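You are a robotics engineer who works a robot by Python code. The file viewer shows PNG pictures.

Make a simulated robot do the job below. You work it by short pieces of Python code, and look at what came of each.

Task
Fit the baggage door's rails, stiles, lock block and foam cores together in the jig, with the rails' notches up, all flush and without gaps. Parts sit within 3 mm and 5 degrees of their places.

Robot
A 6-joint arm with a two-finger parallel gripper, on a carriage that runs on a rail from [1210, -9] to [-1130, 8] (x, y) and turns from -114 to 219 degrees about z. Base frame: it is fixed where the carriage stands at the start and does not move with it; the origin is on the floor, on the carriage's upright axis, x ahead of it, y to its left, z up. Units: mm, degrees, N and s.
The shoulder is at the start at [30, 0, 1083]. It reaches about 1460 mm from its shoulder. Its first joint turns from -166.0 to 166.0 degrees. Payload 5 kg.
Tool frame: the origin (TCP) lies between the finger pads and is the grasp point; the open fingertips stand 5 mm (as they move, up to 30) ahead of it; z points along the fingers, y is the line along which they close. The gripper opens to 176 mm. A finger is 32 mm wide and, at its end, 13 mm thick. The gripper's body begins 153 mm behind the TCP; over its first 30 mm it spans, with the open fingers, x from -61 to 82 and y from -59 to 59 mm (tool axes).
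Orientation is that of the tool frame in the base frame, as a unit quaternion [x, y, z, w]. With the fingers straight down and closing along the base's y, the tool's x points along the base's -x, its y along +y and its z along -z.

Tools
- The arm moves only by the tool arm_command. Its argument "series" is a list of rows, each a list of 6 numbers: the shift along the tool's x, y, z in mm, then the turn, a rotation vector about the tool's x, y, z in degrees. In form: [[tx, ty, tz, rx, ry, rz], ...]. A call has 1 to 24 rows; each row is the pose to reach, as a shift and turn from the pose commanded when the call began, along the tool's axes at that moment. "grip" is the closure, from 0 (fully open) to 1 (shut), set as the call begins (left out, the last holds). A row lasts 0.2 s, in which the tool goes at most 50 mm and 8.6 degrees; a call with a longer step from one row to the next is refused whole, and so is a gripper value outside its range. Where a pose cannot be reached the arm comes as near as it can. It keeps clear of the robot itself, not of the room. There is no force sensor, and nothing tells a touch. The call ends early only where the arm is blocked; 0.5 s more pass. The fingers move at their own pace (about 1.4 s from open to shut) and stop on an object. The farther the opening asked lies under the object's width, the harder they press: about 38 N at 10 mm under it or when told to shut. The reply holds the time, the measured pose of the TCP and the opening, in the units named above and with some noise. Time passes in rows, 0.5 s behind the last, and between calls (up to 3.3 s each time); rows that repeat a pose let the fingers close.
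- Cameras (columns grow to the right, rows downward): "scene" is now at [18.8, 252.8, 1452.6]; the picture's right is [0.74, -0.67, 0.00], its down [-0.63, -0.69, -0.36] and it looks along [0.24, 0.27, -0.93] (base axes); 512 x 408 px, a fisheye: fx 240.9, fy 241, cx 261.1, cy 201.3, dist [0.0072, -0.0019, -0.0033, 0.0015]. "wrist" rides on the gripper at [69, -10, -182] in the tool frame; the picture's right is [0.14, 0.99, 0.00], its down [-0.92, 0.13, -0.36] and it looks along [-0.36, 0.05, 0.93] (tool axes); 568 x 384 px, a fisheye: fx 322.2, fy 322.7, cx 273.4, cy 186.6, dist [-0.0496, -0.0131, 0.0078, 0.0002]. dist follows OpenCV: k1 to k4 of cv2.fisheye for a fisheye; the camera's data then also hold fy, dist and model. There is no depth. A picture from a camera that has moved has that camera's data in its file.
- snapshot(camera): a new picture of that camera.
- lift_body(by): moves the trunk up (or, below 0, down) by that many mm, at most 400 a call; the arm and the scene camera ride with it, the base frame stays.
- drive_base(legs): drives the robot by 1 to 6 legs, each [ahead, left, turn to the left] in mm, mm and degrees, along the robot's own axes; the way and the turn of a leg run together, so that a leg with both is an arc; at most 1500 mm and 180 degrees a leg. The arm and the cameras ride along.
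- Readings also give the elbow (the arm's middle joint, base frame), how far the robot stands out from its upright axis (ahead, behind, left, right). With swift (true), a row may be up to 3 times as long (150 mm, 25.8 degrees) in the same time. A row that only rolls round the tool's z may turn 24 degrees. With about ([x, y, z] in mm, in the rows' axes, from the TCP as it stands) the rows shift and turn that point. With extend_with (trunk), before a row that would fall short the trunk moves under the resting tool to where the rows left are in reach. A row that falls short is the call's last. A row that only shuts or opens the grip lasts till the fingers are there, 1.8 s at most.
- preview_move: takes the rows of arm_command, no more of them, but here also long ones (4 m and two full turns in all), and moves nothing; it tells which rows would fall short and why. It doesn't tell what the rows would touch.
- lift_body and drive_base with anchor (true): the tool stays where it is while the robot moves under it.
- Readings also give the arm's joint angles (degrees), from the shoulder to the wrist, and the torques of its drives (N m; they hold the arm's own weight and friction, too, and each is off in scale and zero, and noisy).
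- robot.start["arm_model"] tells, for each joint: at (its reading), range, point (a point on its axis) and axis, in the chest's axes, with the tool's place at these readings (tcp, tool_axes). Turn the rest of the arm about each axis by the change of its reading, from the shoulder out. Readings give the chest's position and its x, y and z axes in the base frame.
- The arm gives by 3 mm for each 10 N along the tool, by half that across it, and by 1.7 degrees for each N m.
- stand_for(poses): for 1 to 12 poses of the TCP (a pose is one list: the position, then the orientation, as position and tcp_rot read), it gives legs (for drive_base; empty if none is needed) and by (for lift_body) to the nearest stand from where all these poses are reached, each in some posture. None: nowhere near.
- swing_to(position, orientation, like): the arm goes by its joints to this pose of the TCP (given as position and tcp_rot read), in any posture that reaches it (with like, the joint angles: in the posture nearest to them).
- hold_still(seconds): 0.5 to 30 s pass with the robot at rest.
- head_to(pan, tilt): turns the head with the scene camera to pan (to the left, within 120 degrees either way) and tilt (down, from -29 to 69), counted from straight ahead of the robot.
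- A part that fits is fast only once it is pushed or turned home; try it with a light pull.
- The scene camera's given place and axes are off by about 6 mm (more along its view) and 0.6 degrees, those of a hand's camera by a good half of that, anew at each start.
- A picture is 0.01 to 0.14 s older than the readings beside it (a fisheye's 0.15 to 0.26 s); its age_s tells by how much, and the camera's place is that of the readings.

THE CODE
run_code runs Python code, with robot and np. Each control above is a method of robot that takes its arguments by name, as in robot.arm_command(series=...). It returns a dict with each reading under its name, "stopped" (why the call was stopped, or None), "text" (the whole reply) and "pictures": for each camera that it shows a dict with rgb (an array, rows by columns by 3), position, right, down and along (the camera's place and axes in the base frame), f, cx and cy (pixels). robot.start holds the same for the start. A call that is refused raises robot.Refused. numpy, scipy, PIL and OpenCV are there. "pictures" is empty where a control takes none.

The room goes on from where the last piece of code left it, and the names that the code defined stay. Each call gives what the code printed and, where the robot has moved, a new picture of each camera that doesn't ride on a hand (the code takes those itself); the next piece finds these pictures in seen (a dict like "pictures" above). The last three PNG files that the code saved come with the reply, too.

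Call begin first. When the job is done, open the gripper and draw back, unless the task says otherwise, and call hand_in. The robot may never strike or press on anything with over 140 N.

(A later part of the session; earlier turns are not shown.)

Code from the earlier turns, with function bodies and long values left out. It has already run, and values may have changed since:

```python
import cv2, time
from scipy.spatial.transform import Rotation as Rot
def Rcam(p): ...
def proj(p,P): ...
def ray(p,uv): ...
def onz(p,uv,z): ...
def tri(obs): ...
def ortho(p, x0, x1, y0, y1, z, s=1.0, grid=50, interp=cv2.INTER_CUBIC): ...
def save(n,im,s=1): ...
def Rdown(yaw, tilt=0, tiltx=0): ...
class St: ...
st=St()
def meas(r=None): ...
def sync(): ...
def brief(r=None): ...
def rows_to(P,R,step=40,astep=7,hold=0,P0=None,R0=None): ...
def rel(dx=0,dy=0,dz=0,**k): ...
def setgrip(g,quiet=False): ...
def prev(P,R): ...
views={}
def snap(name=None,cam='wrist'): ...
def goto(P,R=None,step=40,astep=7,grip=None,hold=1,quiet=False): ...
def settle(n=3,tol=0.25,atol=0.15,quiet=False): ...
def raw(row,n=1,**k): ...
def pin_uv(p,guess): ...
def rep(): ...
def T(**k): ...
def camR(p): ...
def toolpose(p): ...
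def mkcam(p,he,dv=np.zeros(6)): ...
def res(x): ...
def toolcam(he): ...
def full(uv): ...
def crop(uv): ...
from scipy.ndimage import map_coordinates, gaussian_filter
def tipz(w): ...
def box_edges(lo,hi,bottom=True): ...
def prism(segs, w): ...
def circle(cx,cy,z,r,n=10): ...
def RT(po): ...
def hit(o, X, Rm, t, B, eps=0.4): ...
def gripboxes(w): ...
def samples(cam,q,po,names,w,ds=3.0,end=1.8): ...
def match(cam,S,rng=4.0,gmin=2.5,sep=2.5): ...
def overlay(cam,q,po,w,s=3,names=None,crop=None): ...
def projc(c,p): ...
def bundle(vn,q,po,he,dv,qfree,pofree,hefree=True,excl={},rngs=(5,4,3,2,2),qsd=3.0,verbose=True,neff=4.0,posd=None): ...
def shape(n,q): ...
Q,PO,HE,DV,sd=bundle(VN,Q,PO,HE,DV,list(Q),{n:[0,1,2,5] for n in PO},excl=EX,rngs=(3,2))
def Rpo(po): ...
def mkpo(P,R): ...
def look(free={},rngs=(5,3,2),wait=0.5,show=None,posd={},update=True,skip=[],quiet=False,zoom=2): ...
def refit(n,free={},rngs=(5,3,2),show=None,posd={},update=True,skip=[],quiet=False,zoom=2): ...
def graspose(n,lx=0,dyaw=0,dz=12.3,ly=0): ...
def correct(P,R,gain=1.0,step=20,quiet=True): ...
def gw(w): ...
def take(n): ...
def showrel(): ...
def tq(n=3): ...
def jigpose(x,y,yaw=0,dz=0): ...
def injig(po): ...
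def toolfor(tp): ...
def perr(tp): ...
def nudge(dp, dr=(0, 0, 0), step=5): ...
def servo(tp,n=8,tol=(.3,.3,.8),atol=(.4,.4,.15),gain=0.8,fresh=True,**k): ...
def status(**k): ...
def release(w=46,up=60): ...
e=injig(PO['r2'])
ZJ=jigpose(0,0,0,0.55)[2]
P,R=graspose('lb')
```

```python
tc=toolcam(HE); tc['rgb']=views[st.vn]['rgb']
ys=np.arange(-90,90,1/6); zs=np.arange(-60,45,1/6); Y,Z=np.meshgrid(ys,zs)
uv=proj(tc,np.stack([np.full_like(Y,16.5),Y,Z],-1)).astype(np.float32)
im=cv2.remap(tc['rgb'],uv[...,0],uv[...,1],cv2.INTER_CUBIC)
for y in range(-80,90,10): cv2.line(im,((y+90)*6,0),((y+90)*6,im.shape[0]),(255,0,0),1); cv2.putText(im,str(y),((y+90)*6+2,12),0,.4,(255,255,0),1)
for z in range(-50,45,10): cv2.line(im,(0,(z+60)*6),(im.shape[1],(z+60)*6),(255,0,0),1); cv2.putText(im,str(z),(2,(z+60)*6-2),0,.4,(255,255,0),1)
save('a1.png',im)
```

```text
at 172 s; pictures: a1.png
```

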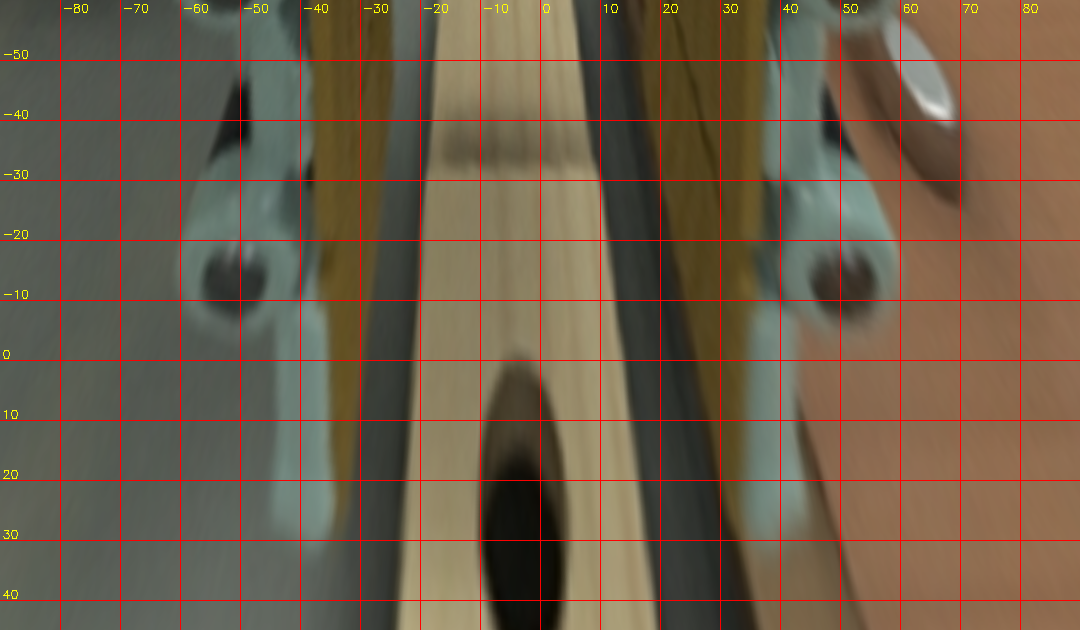

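```python
P,R=graspose('lb',dz=16.5,ly=-1.0)
setgrip(gw(57.5),True)
correct(P+[0,0,28],R); look({'lb':[0,1,5]})
P,R=graspose('lb',dz=16.5,ly=-1.0)
correct(P+[0,0,12],R,step=6); look({'lb':[0,1,5]}); print(P,st.last['joint torques'])
assert abs(st.TP[0]-P[0])<1.6 and abs(st.TP[2]-P[2]-12)<2
correct(P,R,step=6); look({'lb':[0,1,5]}); print(st.last['joint torques'])
setgrip(gw(38),True); st.last=robot.hold_still(seconds=0.6)
look({'lb':[0,1,5]}); take('lb'); showrel()
rel(dz=25,step=8); look(); showrel()
rel(dz=50,step=20); look(show='a1.png'); showrel()
```

```text
L47 tool [417.09 376.43 865.3 ] [ 0.06 -0.05 90.77] dv [-0.47  0.27 -0.54  0.06 -0.02  0.03] w 57.2
    lb [415.13 376.83 819.5    0.     0.    90.62] sd [0.07 0.07 0.   0.   0.   0.1 ]
L48 tool [415.87 376.68 848.41] [ 0.06 -0.05 90.77] dv [-0.12 -0.73  0.46  0.08 -0.02  0.07] w 57.2
    lb [415.13 376.86 819.5    0.     0.    90.58] sd [0.07 0.07 0.   0.   0.   0.09]
[416.13 376.84 836.  ] [0.52, -60.46, 0.05, -12.67, -0.16, 0.17, -0.02]
L49 tool [416.62 377.03 835.58] [ 0.05 -0.05 90.77] dv [ 0.05  0.05 -0.12  0.14 -0.06  0.03] w 57.2
    lb [415.13 376.86 819.5    0.     0.    90.57] sd [0.07 0.07 0.   0.   0.   0.09]
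[0.71, -62.09, -0.31, -12.22, -0.15, 0.09, -0.02]
L50 tool [416.62 377.05 835.61] [ 0.04 -0.09 90.27] dv [ 0.04 -0.39  0.2   0.09 -0.    0.04] w 50.0
    lb [417.05 376.79 819.5    0.     0.    90.2 ] sd [0.08 0.07 0.   0.   0.   0.09]
rel [ 0.28 -0.43 16.11] [-0.04  0.09 -0.08]
t 180.8 P [415.2 378.7 860.4] rpy [ 0.16 -0.16 90.32] err [-1.6  2.1 -0.1] [ 0.31  0.35 -0.52] w 50.0 q [7.9, 37.3, 0.0, 111.6, 0.1, 31.2, -60.2] stop None
L51 tool [416.17 377.81 859.32] [ 0.07 -0.04 90.28] dv [ 0.07 -0.87 -0.35  0.04  0.01  0.03] w 50.0
    lb [416.5  377.7  842.7    0.     0.06  90.23] sd [0.1  0.13 0.4  0.32 0.22 0.09]
rel [ 0.12 -0.35 16.62] [-0.07  0.1  -0.05]
t 182.5 P [415.5 377.4 910.5] rpy [ 0.16 -0.16 90.32] err [-1.3  0.8  0. ] [ 0.31  0.35 -0.52] w 50.0 q [8.0, 33.8, 0.0, 110.4, 0.1, 36.0, -60.2] stop None
L52 tool [415.81 377.31 909.71] [ 0.05 -0.05 90.28] dv [ 0.36 -0.14 -0.24  0.11  0.02 -0.  ] w 50.0
    lb [416.06 377.24 892.93   0.07  -0.    90.28] sd [0.11 0.14 0.41 0.33 0.24 0.1 ]
rel [ 0.08 -0.27 16.78] [0.02 0.05 0.  ]
at 183 s; pictures: scene, a1.png
```

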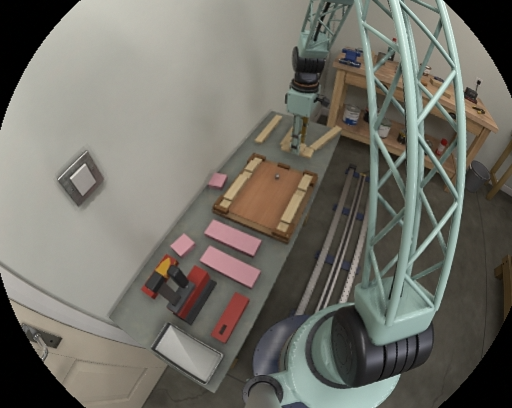

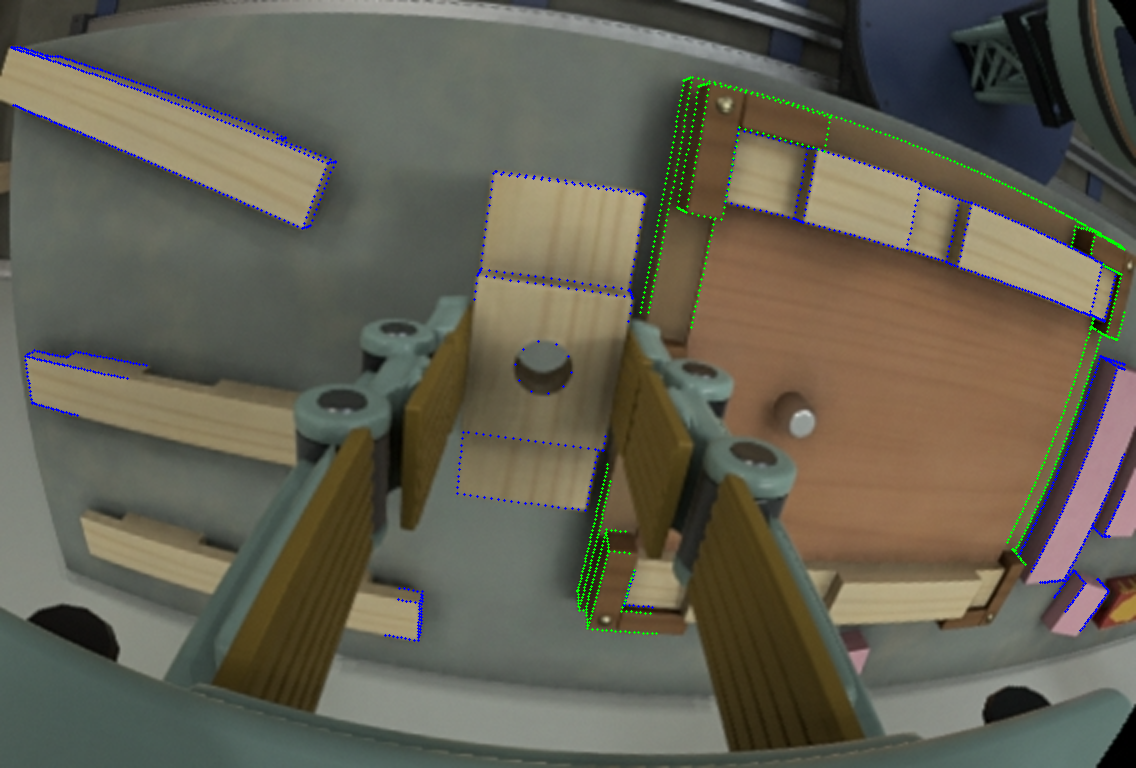

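```python
st.rel=(np.array([0.28,-0.43,16.15]),st.rel[1])
PD={'lb':[2,2,0.1,.2,.2,.6]}
P,R=toolfor(jigpose(75.7,-0.2,0,48)); goto(P,R,step=30)
look(posd=PD); print(injig(PO['lb'])); showrel()
servo(jigpose(75.5,-0.2,0,22),fresh=False,tol=(.4,.4,1),atol=(.4,.4,.3),posd=PD); save('a2.png',overlay(st.cam,Q,st.po,50,2)); showrel()
```

```text
t 186.2 P [288.3 409.6 904.9] rpy [-0.    0.23 -0.8 ] err [-1.9  1.7  0.5] [ 0.02  0.28 -0.41] w 50.0 q [-0.5, 29.3, 0.0, 121.8, 0.3, 29.1, 39.2] stop None
L53 tool [289.85 410.44 904.65] [ 0.16  0.17 -0.73] dv [ 0.62  0.66 -0.57 -0.03 -0.12  0.01] w 50.0
    lb [289.36 409.91 889.     0.13   0.52  -0.82] sd [0.12 0.12 0.1  0.19 0.14 0.1 ]
[75.14  2.27 48.77  0.13  0.52 -0.43]
rel [ 0.43 -0.57 15.65] [-0.03  0.35 -0.08]
  err [-0.36  2.47 26.77] [ 0.13  0.52 -0.43] dv [ 0.62  0.66 -0.57 -0.03 -0.12  0.01]
  err [ 1.   -0.33  0.2 ] [-0.11 -0.12  0.08] dv [ 0.31  0.59 -0.3   0.1   0.04  0.04]
  err [0.36 0.6  0.8 ] [-0.05 -0.13  0.01] dv [-0.35 -0.32 -0.8   0.08  0.05  0.03]
  err [-0.36  0.12 -0.91] [-0.02 -0.11  0.06] dv [0.11 0.46 0.53 0.05 0.02 0.05]
rel [ 0.48 -0.59 15.26] [ 0.11  0.31 -0.11]
at 190 s; pictures: scene, a2.png
```

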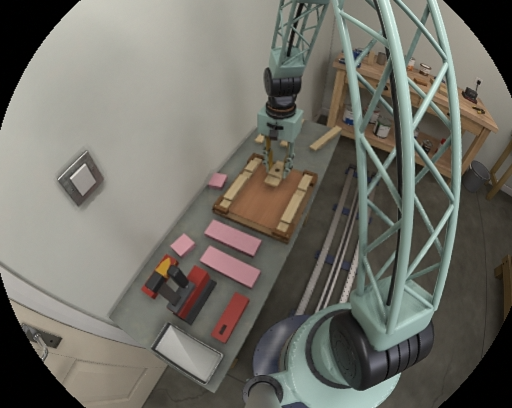

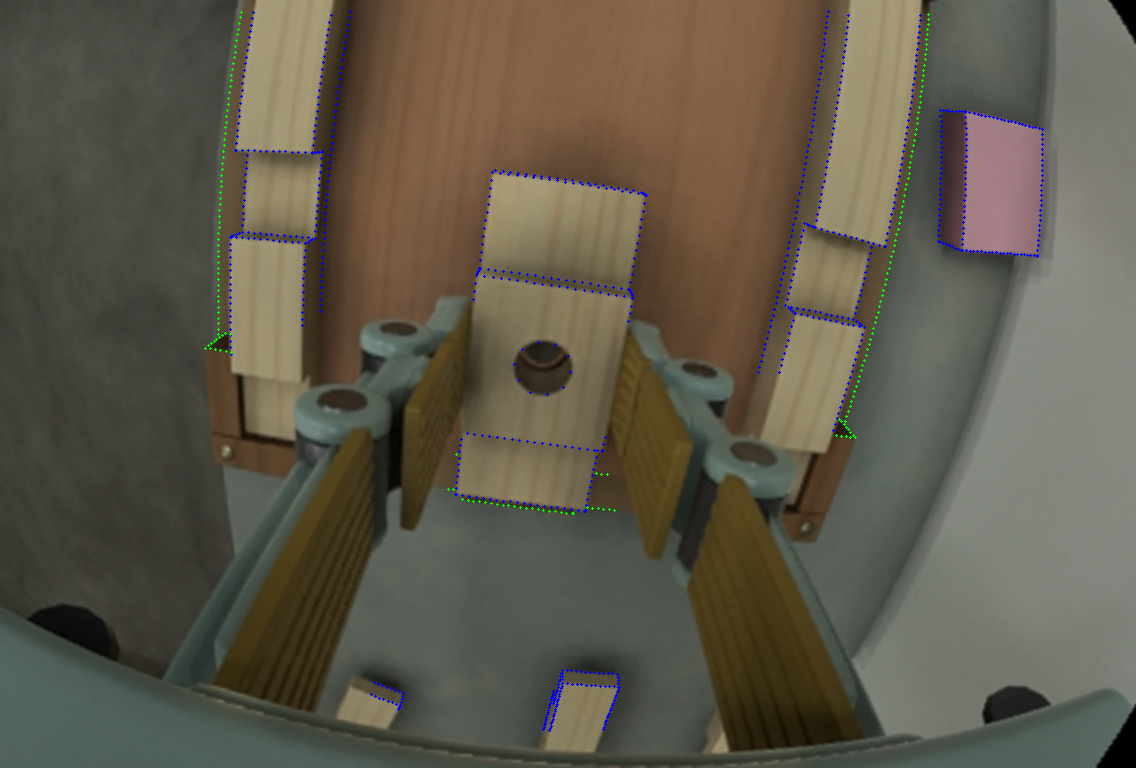

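```python
for dz in [-3,-3,-4]:
    nudge([0,0,dz],step=2); status(posd=PD)
save('a2.png',overlay(st.cam,Q,st.po,50,4,crop=(170,380,60,290)))
```

```text
jig [75.1  -0.54 18.99  0.02  0.08  0.04] rel [ 0.68 -0.62 14.77] [ 0.16  0.52 -0.13] cmd-true [-0.58 -2.56 -0.02] tq [  0.71 -52.54 -11.4   -0.16   0.23   0.05]
jig [75.13 -0.36 16.25  0.03  0.22 -0.01] rel [ 0.74 -0.59 14.49] [ 0.2   0.65 -0.17] cmd-true [-0.69 -2.72 -0.01] tq [  0.77 -53.52 -11.27  -0.05   0.15  -0.11]
jig [74.78 -0.57 12.64  0.11  0.42 -0.04] rel [ 0.86 -0.58 14.09] [ 0.28  0.85 -0.2 ] cmd-true [-0.45 -2.51  0.01] tq [  0.75 -53.42 -11.53  -0.16   0.22  -0.05]
at 194 s; pictures: scene, a2.png
```

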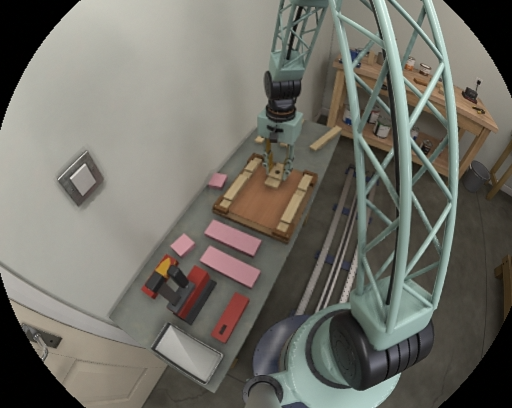

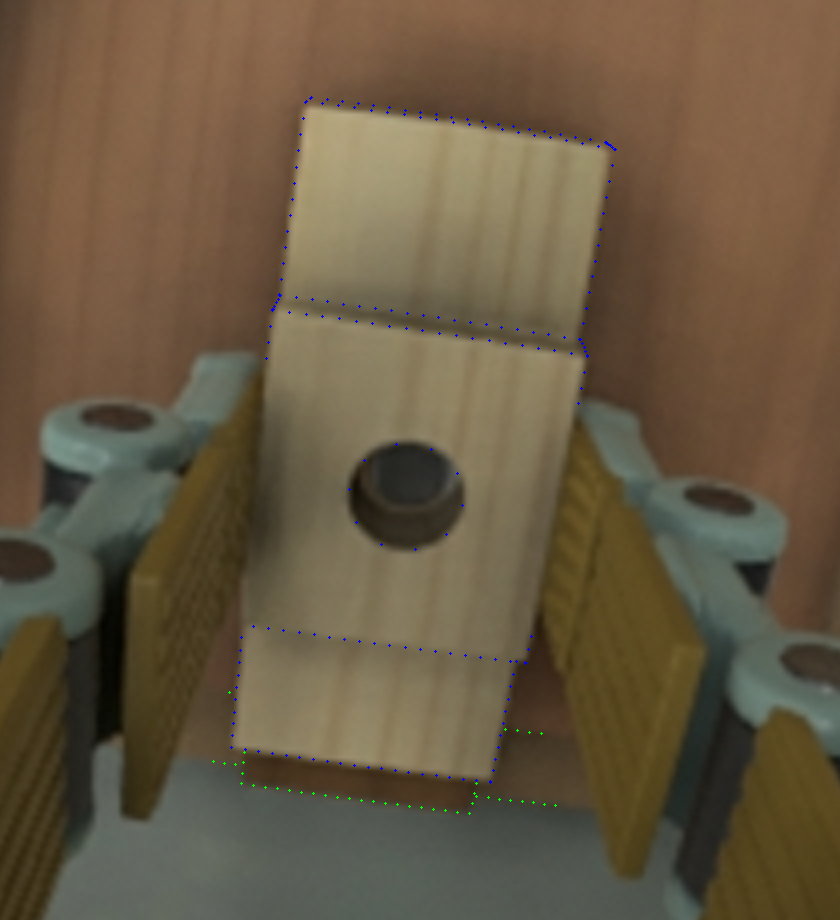

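```python
def shiftof(n1,n2,box):
    a=cv2.cvtColor(views[n1]['rgb'],cv2.COLOR_RGB2GRAY).astype(np.float32); b=cv2.cvtColor(views[n2]['rgb'],cv2.COLOR_RGB2GRAY).astype(np.float32)
    hp=lambda x: gaussian_filter(x,0.7)-gaussian_filter(x,3)
    a=hp(a)[box[2]:box[3],box[0]:box[1]]; b=hp(b)[box[2]:box[3],box[0]:box[1]]
    cc,Wm=cv2.findTransformECC(a,b,np.eye(2,3,dtype=np.float32),cv2.MOTION_TRANSLATION,(3,50,1e-5),None,1); return round(cc,2),Wm[:,2]
for n in ['L50','L52','L53']:
    print(n,[shiftof(n,st.vn,b) for b in [(245,312,120,155),(240,255,95,125),(305,330,100,130),(235,290,208,232),(235,290,240,262)]])
save('a2.png',np.hstack([cv2.resize(views[n]['rgb'][60:290,210:340],None,fx=4,fy=4,interpolation=cv2.INTER_CUBIC) for n in ['L50','L53',st.vn]]))
```

```text
L50 [(0.96, array([ 0.  , -0.01], dtype=float32)), (0.99, array([-0.14, -0.56], dtype=float32)), (0.99, array([-0.13,  0.3 ], dtype=float32)), (0.89, array([ 0.05, -0.06], dtype=float32)), (0.94, array([0.09, 0.19], dtype=float32))]
L52 [(0.96, array([ 0.  , -0.01], dtype=float32)), (0.99, array([-0.03, -2.28], dtype=float32)), (0.96, array([-0.39,  0.02], dtype=float32)), (0.88, array([ 0.17, -0.09], dtype=float32)), (0.69, array([0.18, 0.22], dtype=float32))]
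L53 [(0.99, array([-0.03,  0.02], dtype=float32)), (1.0, array([-0.04,  0.12], dtype=float32)), (0.98, array([0.16, 0.21], dtype=float32)), (0.98, array([ 0.03, -0.02], dtype=float32)), (0.94, array([0.05, 0.22], dtype=float32))]
at 194 s; pictures: a2.png
```

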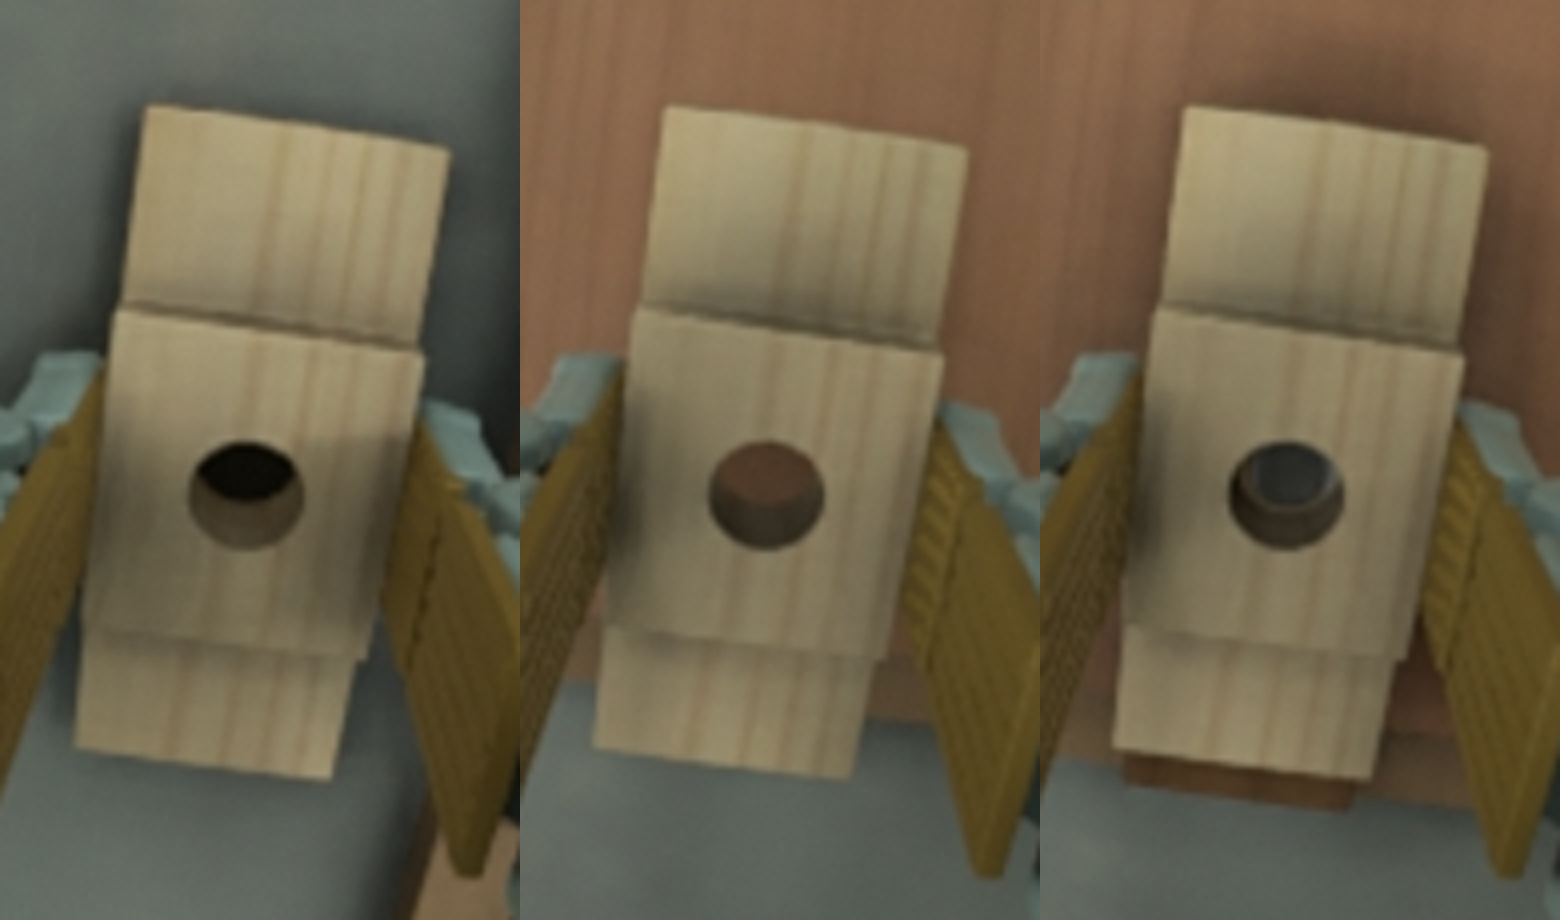

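```python
_refit=refit
def refit(n,free={},rngs=(5,3,2),show=None,posd={},update=True,skip=[],quiet=False,zoom=2):
    rel0=st.rel; po=_refit(n,free,rngs,show,posd,update,skip,quiet,zoom)
    if st.held:
        st.relfit=st.rel; st.pofit=PO[st.held].copy()
        if st.rigid:
            st.rel=rel0; PO[st.held]=mkpo(st.TP+st.TR.apply(rel0[0]),st.TR*rel0[1])
    return po
def status(**k):
    look(quiet=True,rngs=(4,2),**k)
    print('jig',injig(PO[st.held]),'slip',st.relfit[0]-st.rel[0],(st.relfit[1]*st.rel[1].inv()).as_rotvec(degrees=True),'cmd-true',st.P-st.TP,'tq',np.array(st.last['joint torques'])[[0,1,3,4,5,6]])
st.rigid=True
st.rel=(np.array([0.28,-0.45,16.1]),Rot.from_quat([0,1,0,0]).inv()*Rot.from_euler('xyz',[-0.04,0.09,-0.08],degrees=True))
status()
nudge([0,0.2,-4],step=2); status()
nudge([0,0,-4],step=2); status()
servo(jigpose(75.7,-0.2,0,2.2),fresh=False,tol=(.25,.25,1),atol=(.4,.4,.2))
```

```text
jig [75.46 -0.34 10.58 -0.2  -0.35  0.07] slip [-0.19 -0.06  0.56] [-0.06 -0.09 -0.04] cmd-true [-0.53 -2.6   0.06] tq [  0.44 -53.13 -11.14  -0.19   0.14  -0.04]
jig [76.18 -0.11  6.5  -0.18 -0.33  0.07] slip [-0.19 -0.05  0.52] [ 0.04 -0.06 -0.03] cmd-true [-1.26 -2.62  0.14] tq [  0.32 -53.49 -11.33  -0.18   0.19  -0.06]
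jig [75.89 -0.77  2.67 -0.08 -0.4   0.06] slip [-0.19 -0.03  0.53] [ 0.03 -0.06 -0.06] cmd-true [-0.95 -1.93 -0.02] tq [  2.   -52.53  -9.61  -0.25   0.7   -0.02]
  err [ 0.19 -0.57  0.47] [-0.08 -0.4   0.06] dv [ 0.54 -0.68 -0.43  0.01 -0.08  0.09]
  err [-0.28  0.26  0.24] [-0.19 -0.33  0.07] dv [ 0.17 -0.11  0.08 -0.01 -0.08  0.01]
  err [ 0.18 -0.54  0.18] [0.01 0.34 0.06] dv [ 0.17 -0.23 -0.04  0.09 -0.02  0.03]
  err [-0.1  -0.38  0.76] [-0.22 -0.33  0.06] dv [ 1.23  0.56 -0.52 -0.03 -0.02  0.02]
  err [-0.37  0.4   0.38] [ 0.24 -0.11  0.05] dv [ 0.18 -0.   -0.44  0.03 -0.05  0.07]
  err [-0.27  0.32  0.27] [0.04 0.28 0.05] dv [ 0.59  0.08  0.26  0.03 -0.03 -0.02]
  err [ 0.15 -0.51 -0.04] [-0.16 -0.3   0.06] dv [-0.21  0.17  0.72 -0.   -0.01 -0.01]
  err [-0.29  0.33  0.84] [-0.36  0.14  0.06] dv [ 0.21 -0.32 -0.06 -0.    0.05  0.01]
  err [-0.23  0.05 -0.74] [0.05 0.36 0.05] dv [ 0.56 -0.59  0.07 -0.03  0.03  0.02]
at 206 s; pictures: scene
```

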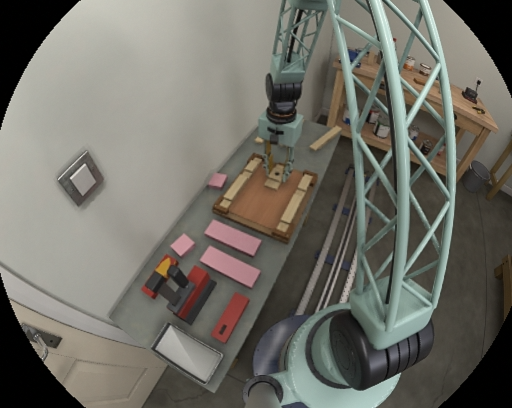

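```python
nudge([0.1,0,-1.4],step=1); status()
release(w=62,up=50); PO['lb'][2]=ZJ
look({'lb':[0,1,5],'r1':[0,1,5],'r2':[0,1,5]}); print([injig(PO[n]) for n in ['lb','r1','r2']])
```

```text
jig [75.57 -0.19  0.34  0.03  0.2   0.06] slip [ 0.06 -0.06 -0.01] [ 0.08  0.06 -0.05] cmd-true [ 0.03 -2.01 -0.38] tq [  0.53 -52.48 -10.67  -0.16   0.25  -0.01]
L72 tool [291.24 407.28 906.53] [ 0.09  0.15 -0.21] dv [ 0.63  0.88  0.4  -0.06 -0.03 -0.04] w 61.8
    lb [289.65 407.44 840.31   0.     0.    -0.15] sd [0.26 0.09 0.59 0.   0.   0.11]
in jig lb [75.44 -0.2   0.08  0.    0.    0.24]
L73 tool [291.16 407.5  906.49] [ 0.05  0.13 -0.24] dv [ 0.53  1.11  0.36 -0.01 -0.05 -0.01] w 61.8
    lb [289.44 407.59 840.78   0.     0.    -0.17] sd [0.17 0.13 0.   0.   0.   0.11]
    r1 [213.17 301.81 840.78   0.     0.    -0.42] sd [0.21 0.15 0.   0.   0.   0.1 ]
    r2 [214.28 514.39 840.78   0.     0.    -0.5 ] sd [0.19 0.13 0.   0.   0.   0.07]
[array([75.23, -0.06,  0.55,  0.  ,  0.  ,  0.21]), array([  -0.32, -106.34,    0.55,    0.  ,    0.  ,   -0.04]), array([ -0.65, 106.24,   0.55,   0.  ,   0.  ,  -0.11])]
at 211 s; pictures: scene, a1.png
```

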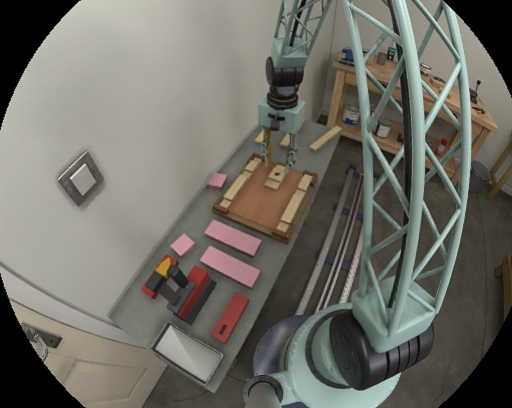

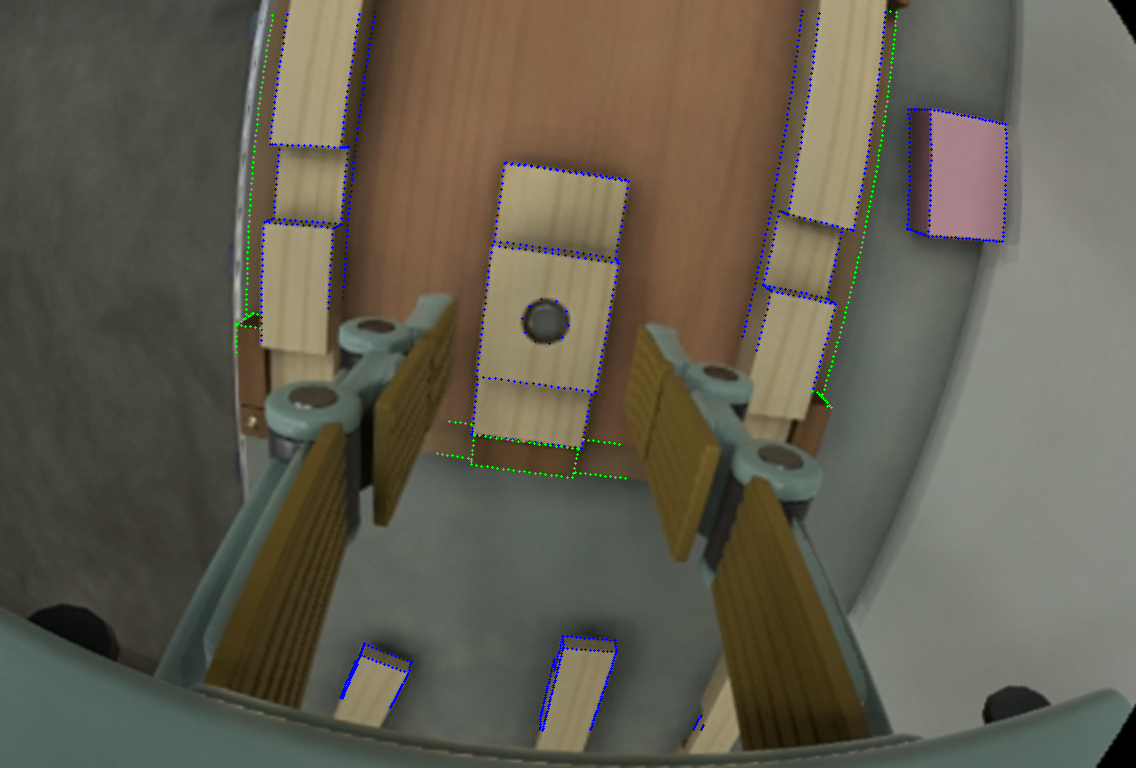

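```python
def gripboxes(w):
    tz=tipz(w);B=[]
    bx=[((-17.5,w/2-1.5,tz-36),(17.5,w/2+14.5,tz+2)),((-19,w/2+4,tz-58),(21,w/2+30,tz-32)),((-18,w/2,tz-84),(18,w/2+20,tz-32)),((-20,w/2+6,tz-104),(22,w/2+35,tz-76))]
    z0=tz-95
    for i in range(8):
        f=(i+.5)/8; yc=(w/2+17)*(1-f)+f*45; 
        bx.append(((-20,yc-14,z0+(-175-z0)*(i+1)/8),(21,yc+14,z0+(-175-z0)*i/8)))
    for s in(-1,1):
        for lo,hi in bx: B.append(((lo[0],min(s*lo[1],s*hi[1])-.45,lo[2]),(hi[0],max(s*lo[1],s*hi[1])-.45,hi[2])))
    return B
def maskimg(n):
    c=mkcam(views[n],HE); U,V=np.meshgrid(np.arange(568),np.arange(384)); X=c['position']+ray(c,np.stack([U,V],-1).reshape(-1,2))*400
    m=hit(c['position'],X,c['tool'][1].as_matrix(),c['tool'][0],gripboxes(c['w']),0).reshape(384,568)
    im=c['rgb'].copy(); im[m,0]=200; return im
save('a1.png',np.vstack([np.hstack([maskimg('L7'),maskimg('L73')]),np.hstack([maskimg('B1'),maskimg('A3')])]))
V2=['L73']
for P,yw,w in [([246,430,900],90,0),([334,440,900],90,0),([290,380,900],-90,0),([230,408,900],180,0),([94,430,900],90,0)]:
    if yw==180: goto([260,400,910],Rdown(40),quiet=True)
    goto(P,Rdown(yw),grip=0.35,quiet=True) if yw!=-90 else (goto([300,410,905],Rdown(0),quiet=True),goto(P,Rdown(yw),quiet=True))
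    look(quiet=True); V2.append(st.vn); print(st.vn,st.TP,DV[st.vn])
    if P[0]==246: save('a2.png',overlay(st.cam,Q,st.po,st.cam['w'],2))
fr={n:[0,1,2,5] for n in ['r1','r2','lb']}
q,po,he,dv,sd=bundle(V2,Q,PO,HE,DV,[],fr,hefree=False,rngs=(3,2))
for n in fr: print(n,injig(po[n]))
```

```text
L74 [246.68 431.7  900.56] [ 0.34 -0.18  0.01 -0.    0.07  0.03]
L75 [332.82 440.77 900.42] [-0.06  0.71 -0.07  0.    0.    0.04]
L76 [291.42 381.79 900.22] [ 0.13 -0.26 -0.36  0.03 -0.02  0.05]
L77 [230.73 409.77 899.78] [ 0.29 -0.39  0.5  -0.05  0.01 -0.03]
L78 [ 94.5  433.09 900.36] [-0.06 -0.32  0.57 -0.06  0.01  0.01]
rng 3 N 7381 med 0.145
rng 2 N 7265 med 0.14
r1 [  -0.38 -106.57    0.18    0.      0.     -0.  ]
r2 [ -0.61 106.33   0.09   0.     0.    -0.06]
lb [75.35 -0.07  0.2   0.    0.    0.22]
at 237 s; pictures: scene, a1.png, a2.png
```

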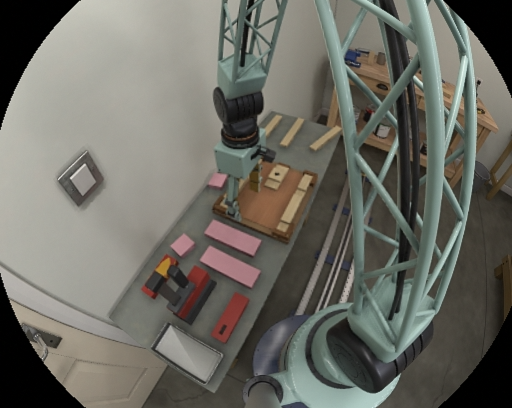

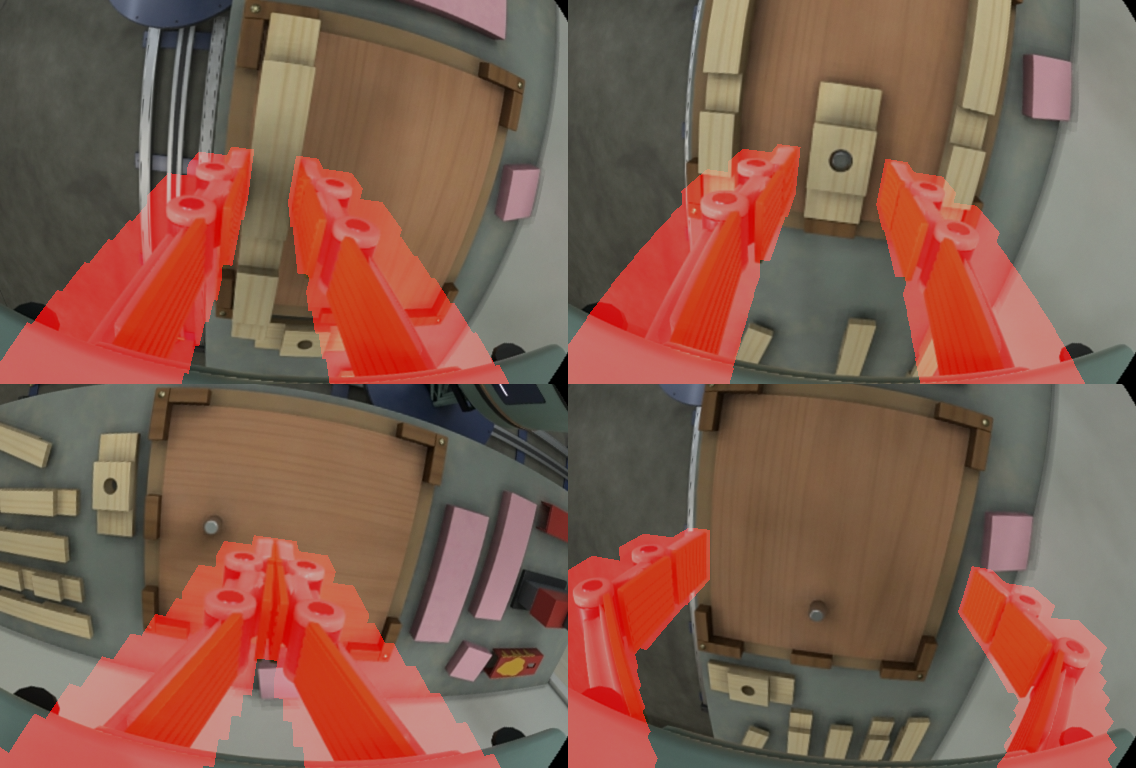

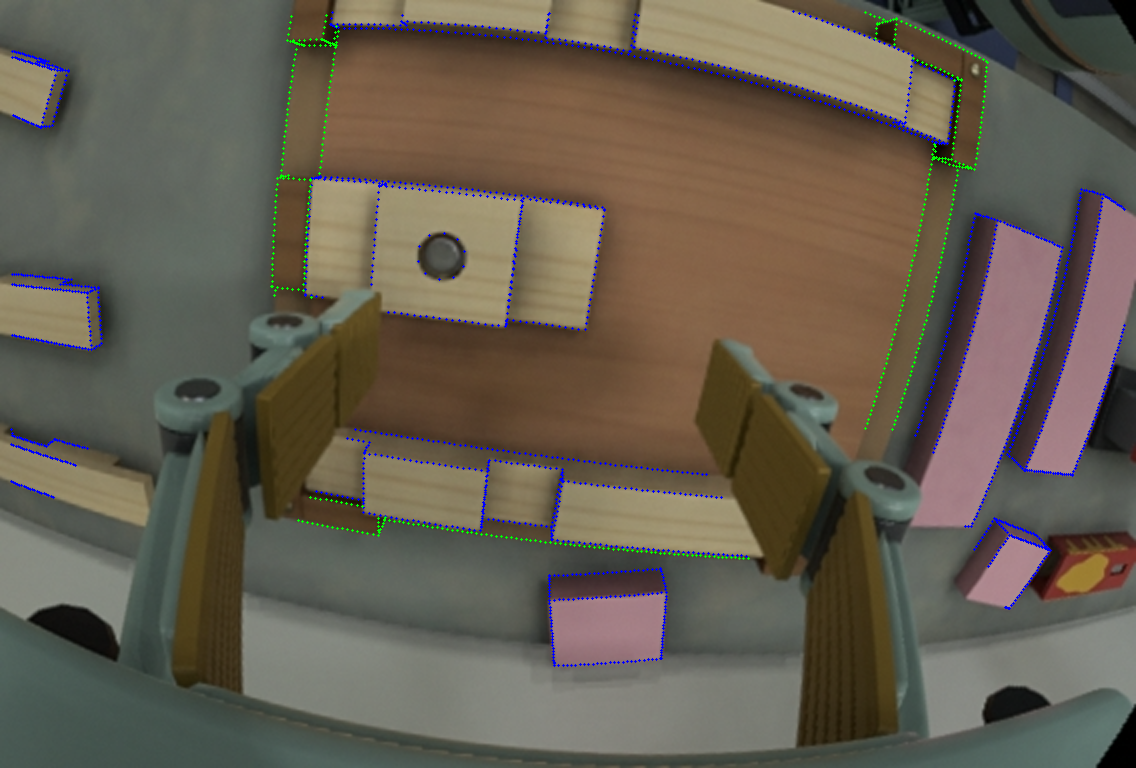

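```python
for n in fr: PO[n]=po[n]
def pick(n,lx=0,dyaw=0,dz=15,ly=0,wopen=46,wgrip=20,lift=75,show='a1.png',hover=70):
    P,R=graspose(n,lx,dyaw,dz,ly)
    goto(P+[0,0,hover],R,grip=gw(wopen),quiet=True); old=PO[n].copy(); look({n:[0,1,5]},rngs=(6,4,2))
    assert np.abs(PO[n]-old).max()<2.5,'part moved?'
    P,R=graspose(n,lx,dyaw,dz,ly); correct(P+[0,0,26],R); look({n:[0,1,5]},show=show)
    assert np.abs(PO[n]-old).max()<2.5,'part moved?'
    P,R=graspose(n,lx,dyaw,dz,ly); correct(P,R,step=7); look({n:[0,1,5]}); print(P,st.last['joint torques'])
    setgrip(gw(wgrip),True); st.last=robot.hold_still(seconds=0.6)
    look({n:[0,1,5]}); take(n); showrel(); st.rigid=True
    rel(dz=25,step=8,quiet=True); status()
    rel(dz=lift-25,step=20,quiet=True); status(show=show)
goto([400,430,920],Rdown(30),quiet=True)
pick('s1',lx=-48,dz=14)
```

```text
L79 tool [561.27 460.7  904.26] [-0.    0.07 -0.56] dv [ 0.33  0.89 -0.24  0.01  0.07  0.14] w 45.3
    s1 [609.26 460.45 819.79   0.     0.    -0.43] sd [0.46 0.12 0.   0.   0.   0.05]
L80 tool [562.4  460.46 860.3 ] [-0.08  0.06 -0.52] dv [ 0.06  0.21 -0.31  0.06  0.07  0.07] w 45.3
    s1 [609.13 460.55 819.79   0.     0.    -0.42] sd [0.46 0.13 0.   0.   0.   0.05]
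L81 tool [560.92 461.39 832.32] [-0.07  0.06 -0.53] dv [ 0.21  0.51 -0.17  0.11  0.    0.1 ] w 45.3
    s1 [609.33 460.55 819.79   0.     0.    -0.43] sd [0.48 0.13 0.   0.   0.   0.04]
[561.13 460.9  833.79] [0.68, -74.39, -0.52, -16.96, -0.06, 0.2, 0.06]
L82 tool [560.84 461.38 832.34] [-0.07  0.11 -0.53] dv [ 0.01  0.49 -0.1   0.12  0.05  0.1 ] w 31.9
    s1 [609.13 460.51 819.79   0.     0.    -0.43] sd [0.46 0.12 0.   0.   0.   0.04]
rel [-48.32  -0.4   12.46] [ 0.07 -0.11  0.1 ]
jig [394.74  55.22   4.42  -0.01  -0.03  -0.03] slip [ 0.4  -0.02  0.06] [-0.1  -0.15  0.01] cmd-true [-0.83 -0.19  0.65] tq [  0.73 -74.5  -17.15  -0.04   0.24  -0.04]
jig [394.71  56.21  53.99   0.05   0.01  -0.04] slip [ 0.62 -0.06  0.32] [-0.06 -0.35  0.01] cmd-true [-0.82 -1.17  1.04] tq [  0.97 -73.15 -17.85  -0.21   0.17  -0.01]
at 250 s; pictures: scene, a1.png
```

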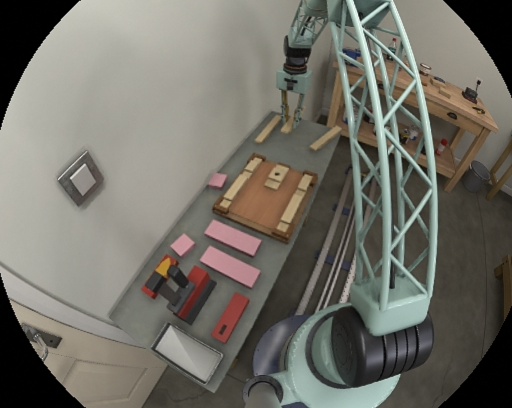

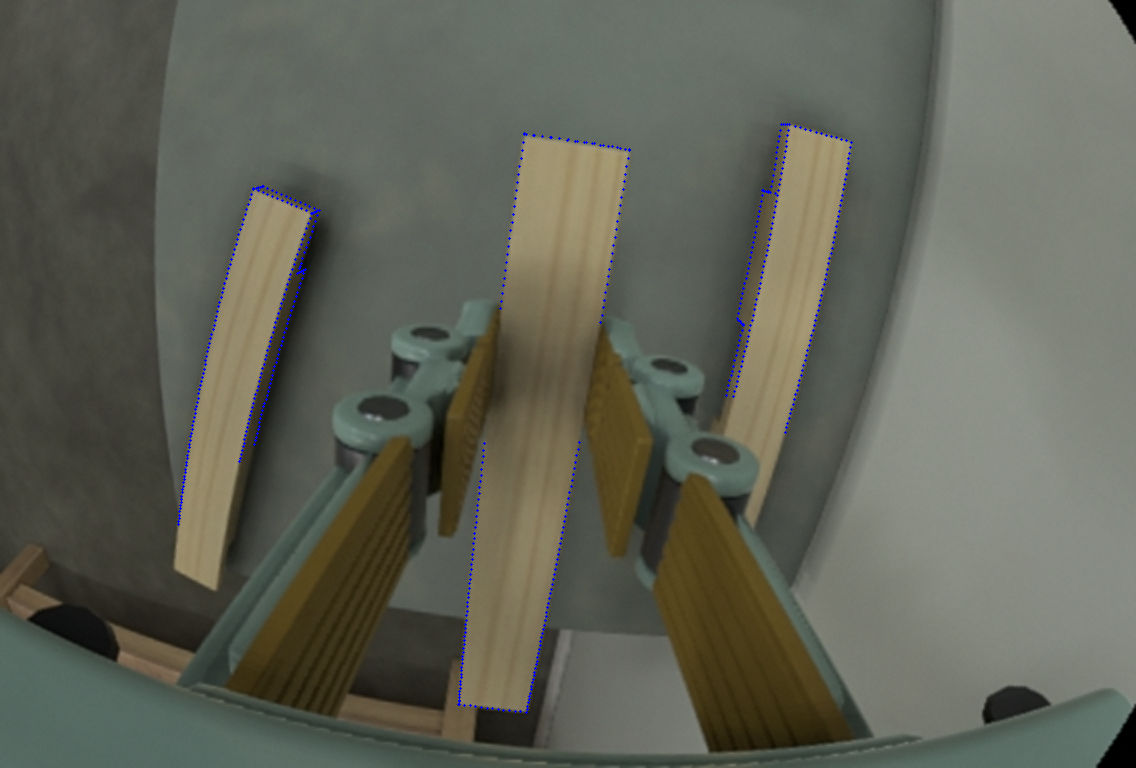

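```python
def endshift(n1,n2):
    # image rows of the near and far ends of the held bar, along its centre line
    out=[]
    for n in(n1,n2):
        tc=toolcam(HE); im=gaussian_filter(views[n]['rgb'].astype(float),(.6,.6,0)); o=[]
        for sx in(-1,1):
            t=np.arange(-6,6,0.1); X=np.array([[st.rel[0]+st.rel[1].apply([sx*(Q['sL']/2+a),y,0]) for a in t] for y in np.linspace(-10,10,9)])
            uv=proj(tc,X); pr=np.stack([map_coordinates(im[...,c],[uv[...,1],uv[...,0]],order=1) for c in range(3)],-1).mean(0)
            g=gaussian_filter(np.linalg.norm(np.gradient(pr,axis=0),axis=1),3); o.append(sx*t[g.argmax()])
        out.append(o)
    return np.array(out)
print(endshift('L82','L83'),endshift('L82','L84'))
goto([400,400,915],Rdown(45),quiet=True,step=30,astep=5)
P,R=toolfor(jigpose(31.45,-0.2,90,45)); goto(P,R,step=30,astep=5)
status(show='a1.png'); print(endshift('L82',st.vn))
```

```text
[[-0.1 -0.2]
 [ 0.  -0.1]] [[-0.1 -0.2]
 [-0.1 -0. ]]
t 254.7 P [246.4 360.4 897.3] rpy [-0.    0.32 89.19] err [ 1.6  1.  -0.5] [-0.22  0.07 -0.33] w 31.9 q [0.6, 26.6, 0.0, 129.9, -0.6, 23.7, -51.0] stop None
jig [33.59  0.01 43.84 -0.    0.11 89.49] slip [-0.35  0.19  0.66] [ 0.07 -0.09  0.01] cmd-true [-1.71 -0.23  1.07] tq [  0.4  -46.78 -10.34  -0.11   0.22   0.01]
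[[-0.1 -0.2]
 [-0.4 -0.3]]
at 255 s; pictures: scene, a1.png
```

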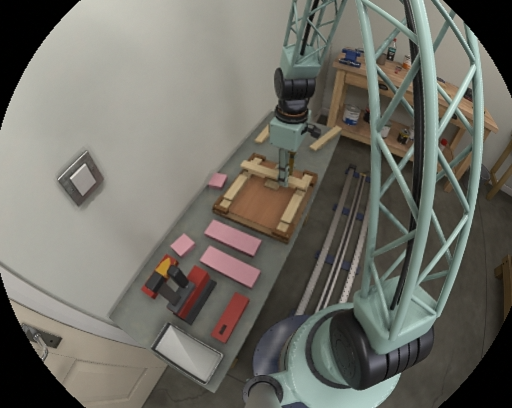

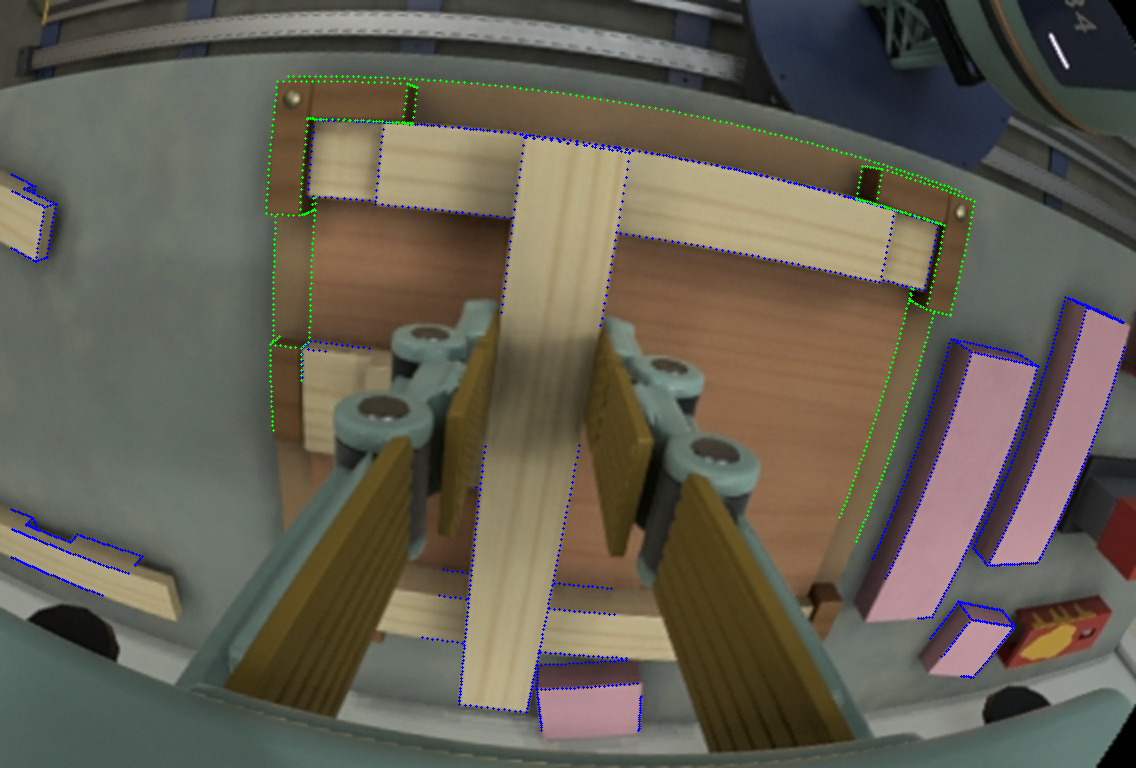

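```python
def servo2(tp,n=14,tx=.3,ty=.3,tz=1.0,half=106,tt=.45,fresh=True,axis='y',gain=0.6):
    for i in range(n+1):
        if fresh or i: look(quiet=True,rngs=(4,2))
        e,a=perr(tp); lat,lon=(0,1) if axis=='y' else (1,0)
        endl=abs(e[lat])+abs(np.radians(a[2]))*half
        print('  err',e,a,'end',round(endl,2))
        if endl<tx and abs(e[lon])<ty and abs(e[2])<tz and np.abs(a[:2]).max()<tt: return True
        if i==n: return False
        g=1.0 if np.abs(e).max()>1.8 else gain
        da=-a*np.array([abs(a[0])>tt*.8,abs(a[1])>tt*.8,abs(np.radians(a[2]))*half>tx*.6])*np.where(np.abs(a)>.4,1,.7)
        nudge(-g*e*(np.abs(e)>np.array([.12,.12,tz*.6])),da,step=10)
TG=jigpose(31.42,-0.22,89.97,14)
servo2(TG,fresh=False,tx=.35); save('a1.png',overlay(st.cam,Q,st.po,31.9,2))
```

```text
err [ 2.17  0.23 29.84] [-0.11 -0.   -0.48] end 3.06
  err [-1.92 -0.22  1.35] [-0.2   0.04  0.02] end 1.95
  err [-0.01  0.71 -0.24] [-0.21  0.04  0.02] end 0.04
  err [ 0.01  0.69 -0.24] [-0.21  0.04  0.01] end 0.03
  err [ 0.01  0.69 -0.26] [-0.21  0.05  0.01] end 0.03
  err [-0.43 -0.65 -0.43] [-0.21  0.04  0.01] end 0.44
  err [-0.43 -0.67 -0.44] [-0.21  0.04  0.01] end 0.45
  err [ 0.68  0.41 -0.67] [-0.2   0.04  0.01] end 0.71
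  err [0.68 0.43 0.14] [-0.21  0.04  0.02] end 0.71
  err [-0.67  0.81 -0.04] [-0.21  0.04  0.01] end 0.69
  err [-0.12 -0.1   0.53] [-0.21  0.05  0.02] end 0.15
at 266 s; pictures: scene, a1.png
```

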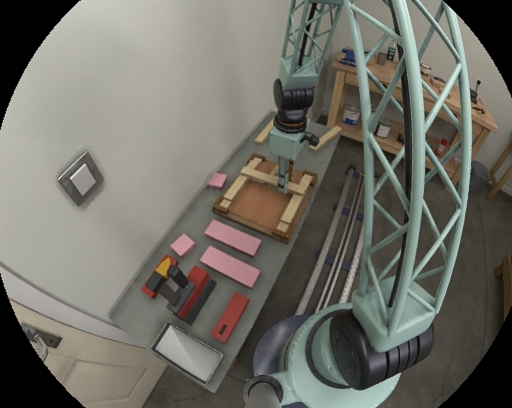

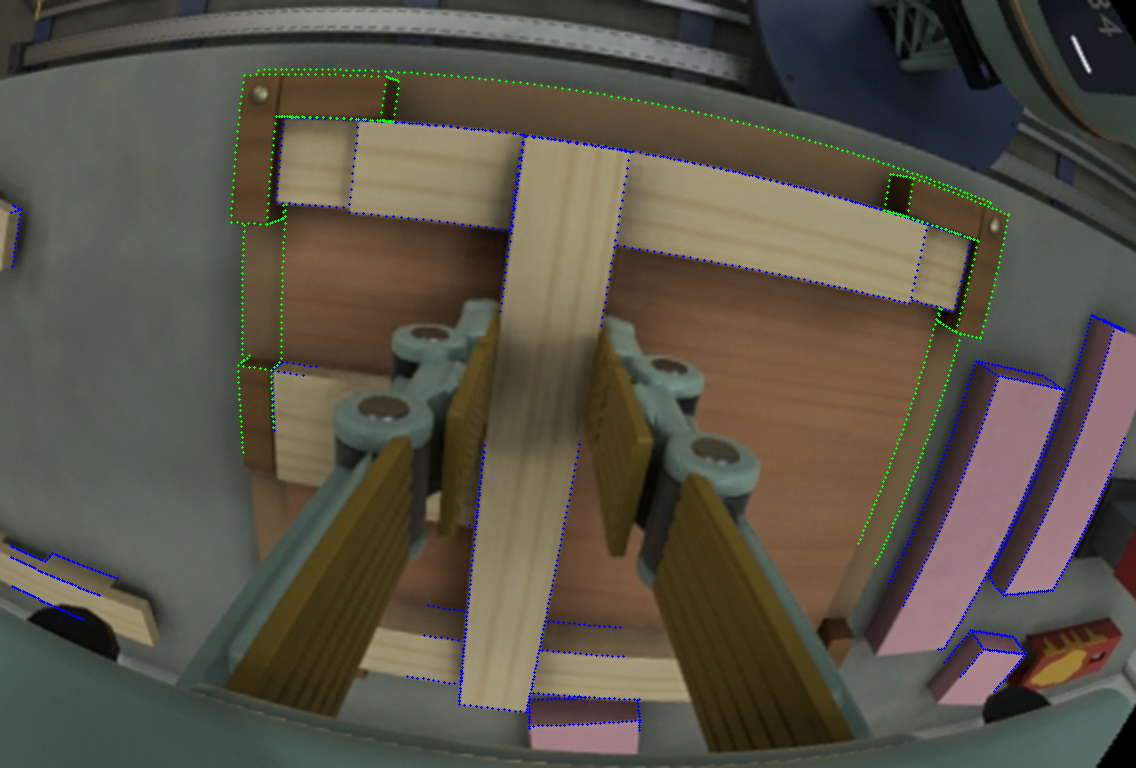

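```python
for dz in [-2.5,-2,-2]:
    nudge([0,0,dz],step=2); status()
```

```text
jig [31.72 -1.26 11.88  0.03  0.2  89.98] slip [-0.16  0.08  0.19] [0.01 0.08 0.01] cmd-true [-0.01 -0.44 -0.33] tq [  0.42 -48.12  -9.55  -0.15   0.19   0.  ]
jig [31.34 -0.36  9.69  0.04  0.21 89.98] slip [ 0.49  0.05 -0.07] [ 0.   -0.04  0.03] cmd-true [ 0.36 -1.35 -0.15] tq [  0.51 -48.86  -9.78  -0.21   0.25   0.03]
jig [31.36 -0.35  7.89  0.05  0.22 89.99] slip [-0.02  0.06  0.18] [-0.02  0.03  0.03] cmd-true [ 0.34 -1.36 -0.35] tq [  0.   -48.8   -9.69  -0.06   0.08  -0.06]
at 270 s; pictures: scene
```

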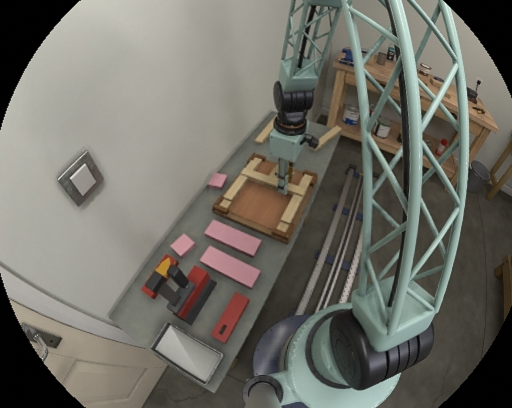

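```python
for dz in [-4,-2.5,-2]:
    nudge([0,0,dz],step=2); status()
save('a1.png',views[st.vn]['rgb'],2)
```

```text
jig [31.68 -0.23  3.79  0.04  0.23 89.99] slip [ 0.36  0.08 -0.05] [-0.05 -0.    0.03] cmd-true [ 0.01 -1.49 -0.27] tq [  0.57 -48.93  -8.95  -0.06   0.07  -0.12]
jig [31.81  0.11  0.88  0.06  0.12 90.  ] slip [ 0.35  0.07 -0.23] [-0.01 -0.06  0.04] cmd-true [-0.13 -1.8   0.23] tq [  0.44 -48.56  -8.45  -0.5    0.12   0.31]
jig [31.72  0.23  0.6   0.07  0.03 90.06] slip [ 0.22  0.07 -0.21] [-0.04 -0.06  0.04] cmd-true [-0.09 -1.9  -1.41] tq [  0.37 -48.09  -8.64  -0.01   0.28  -0.16]
at 273 s; pictures: scene, a1.png
```

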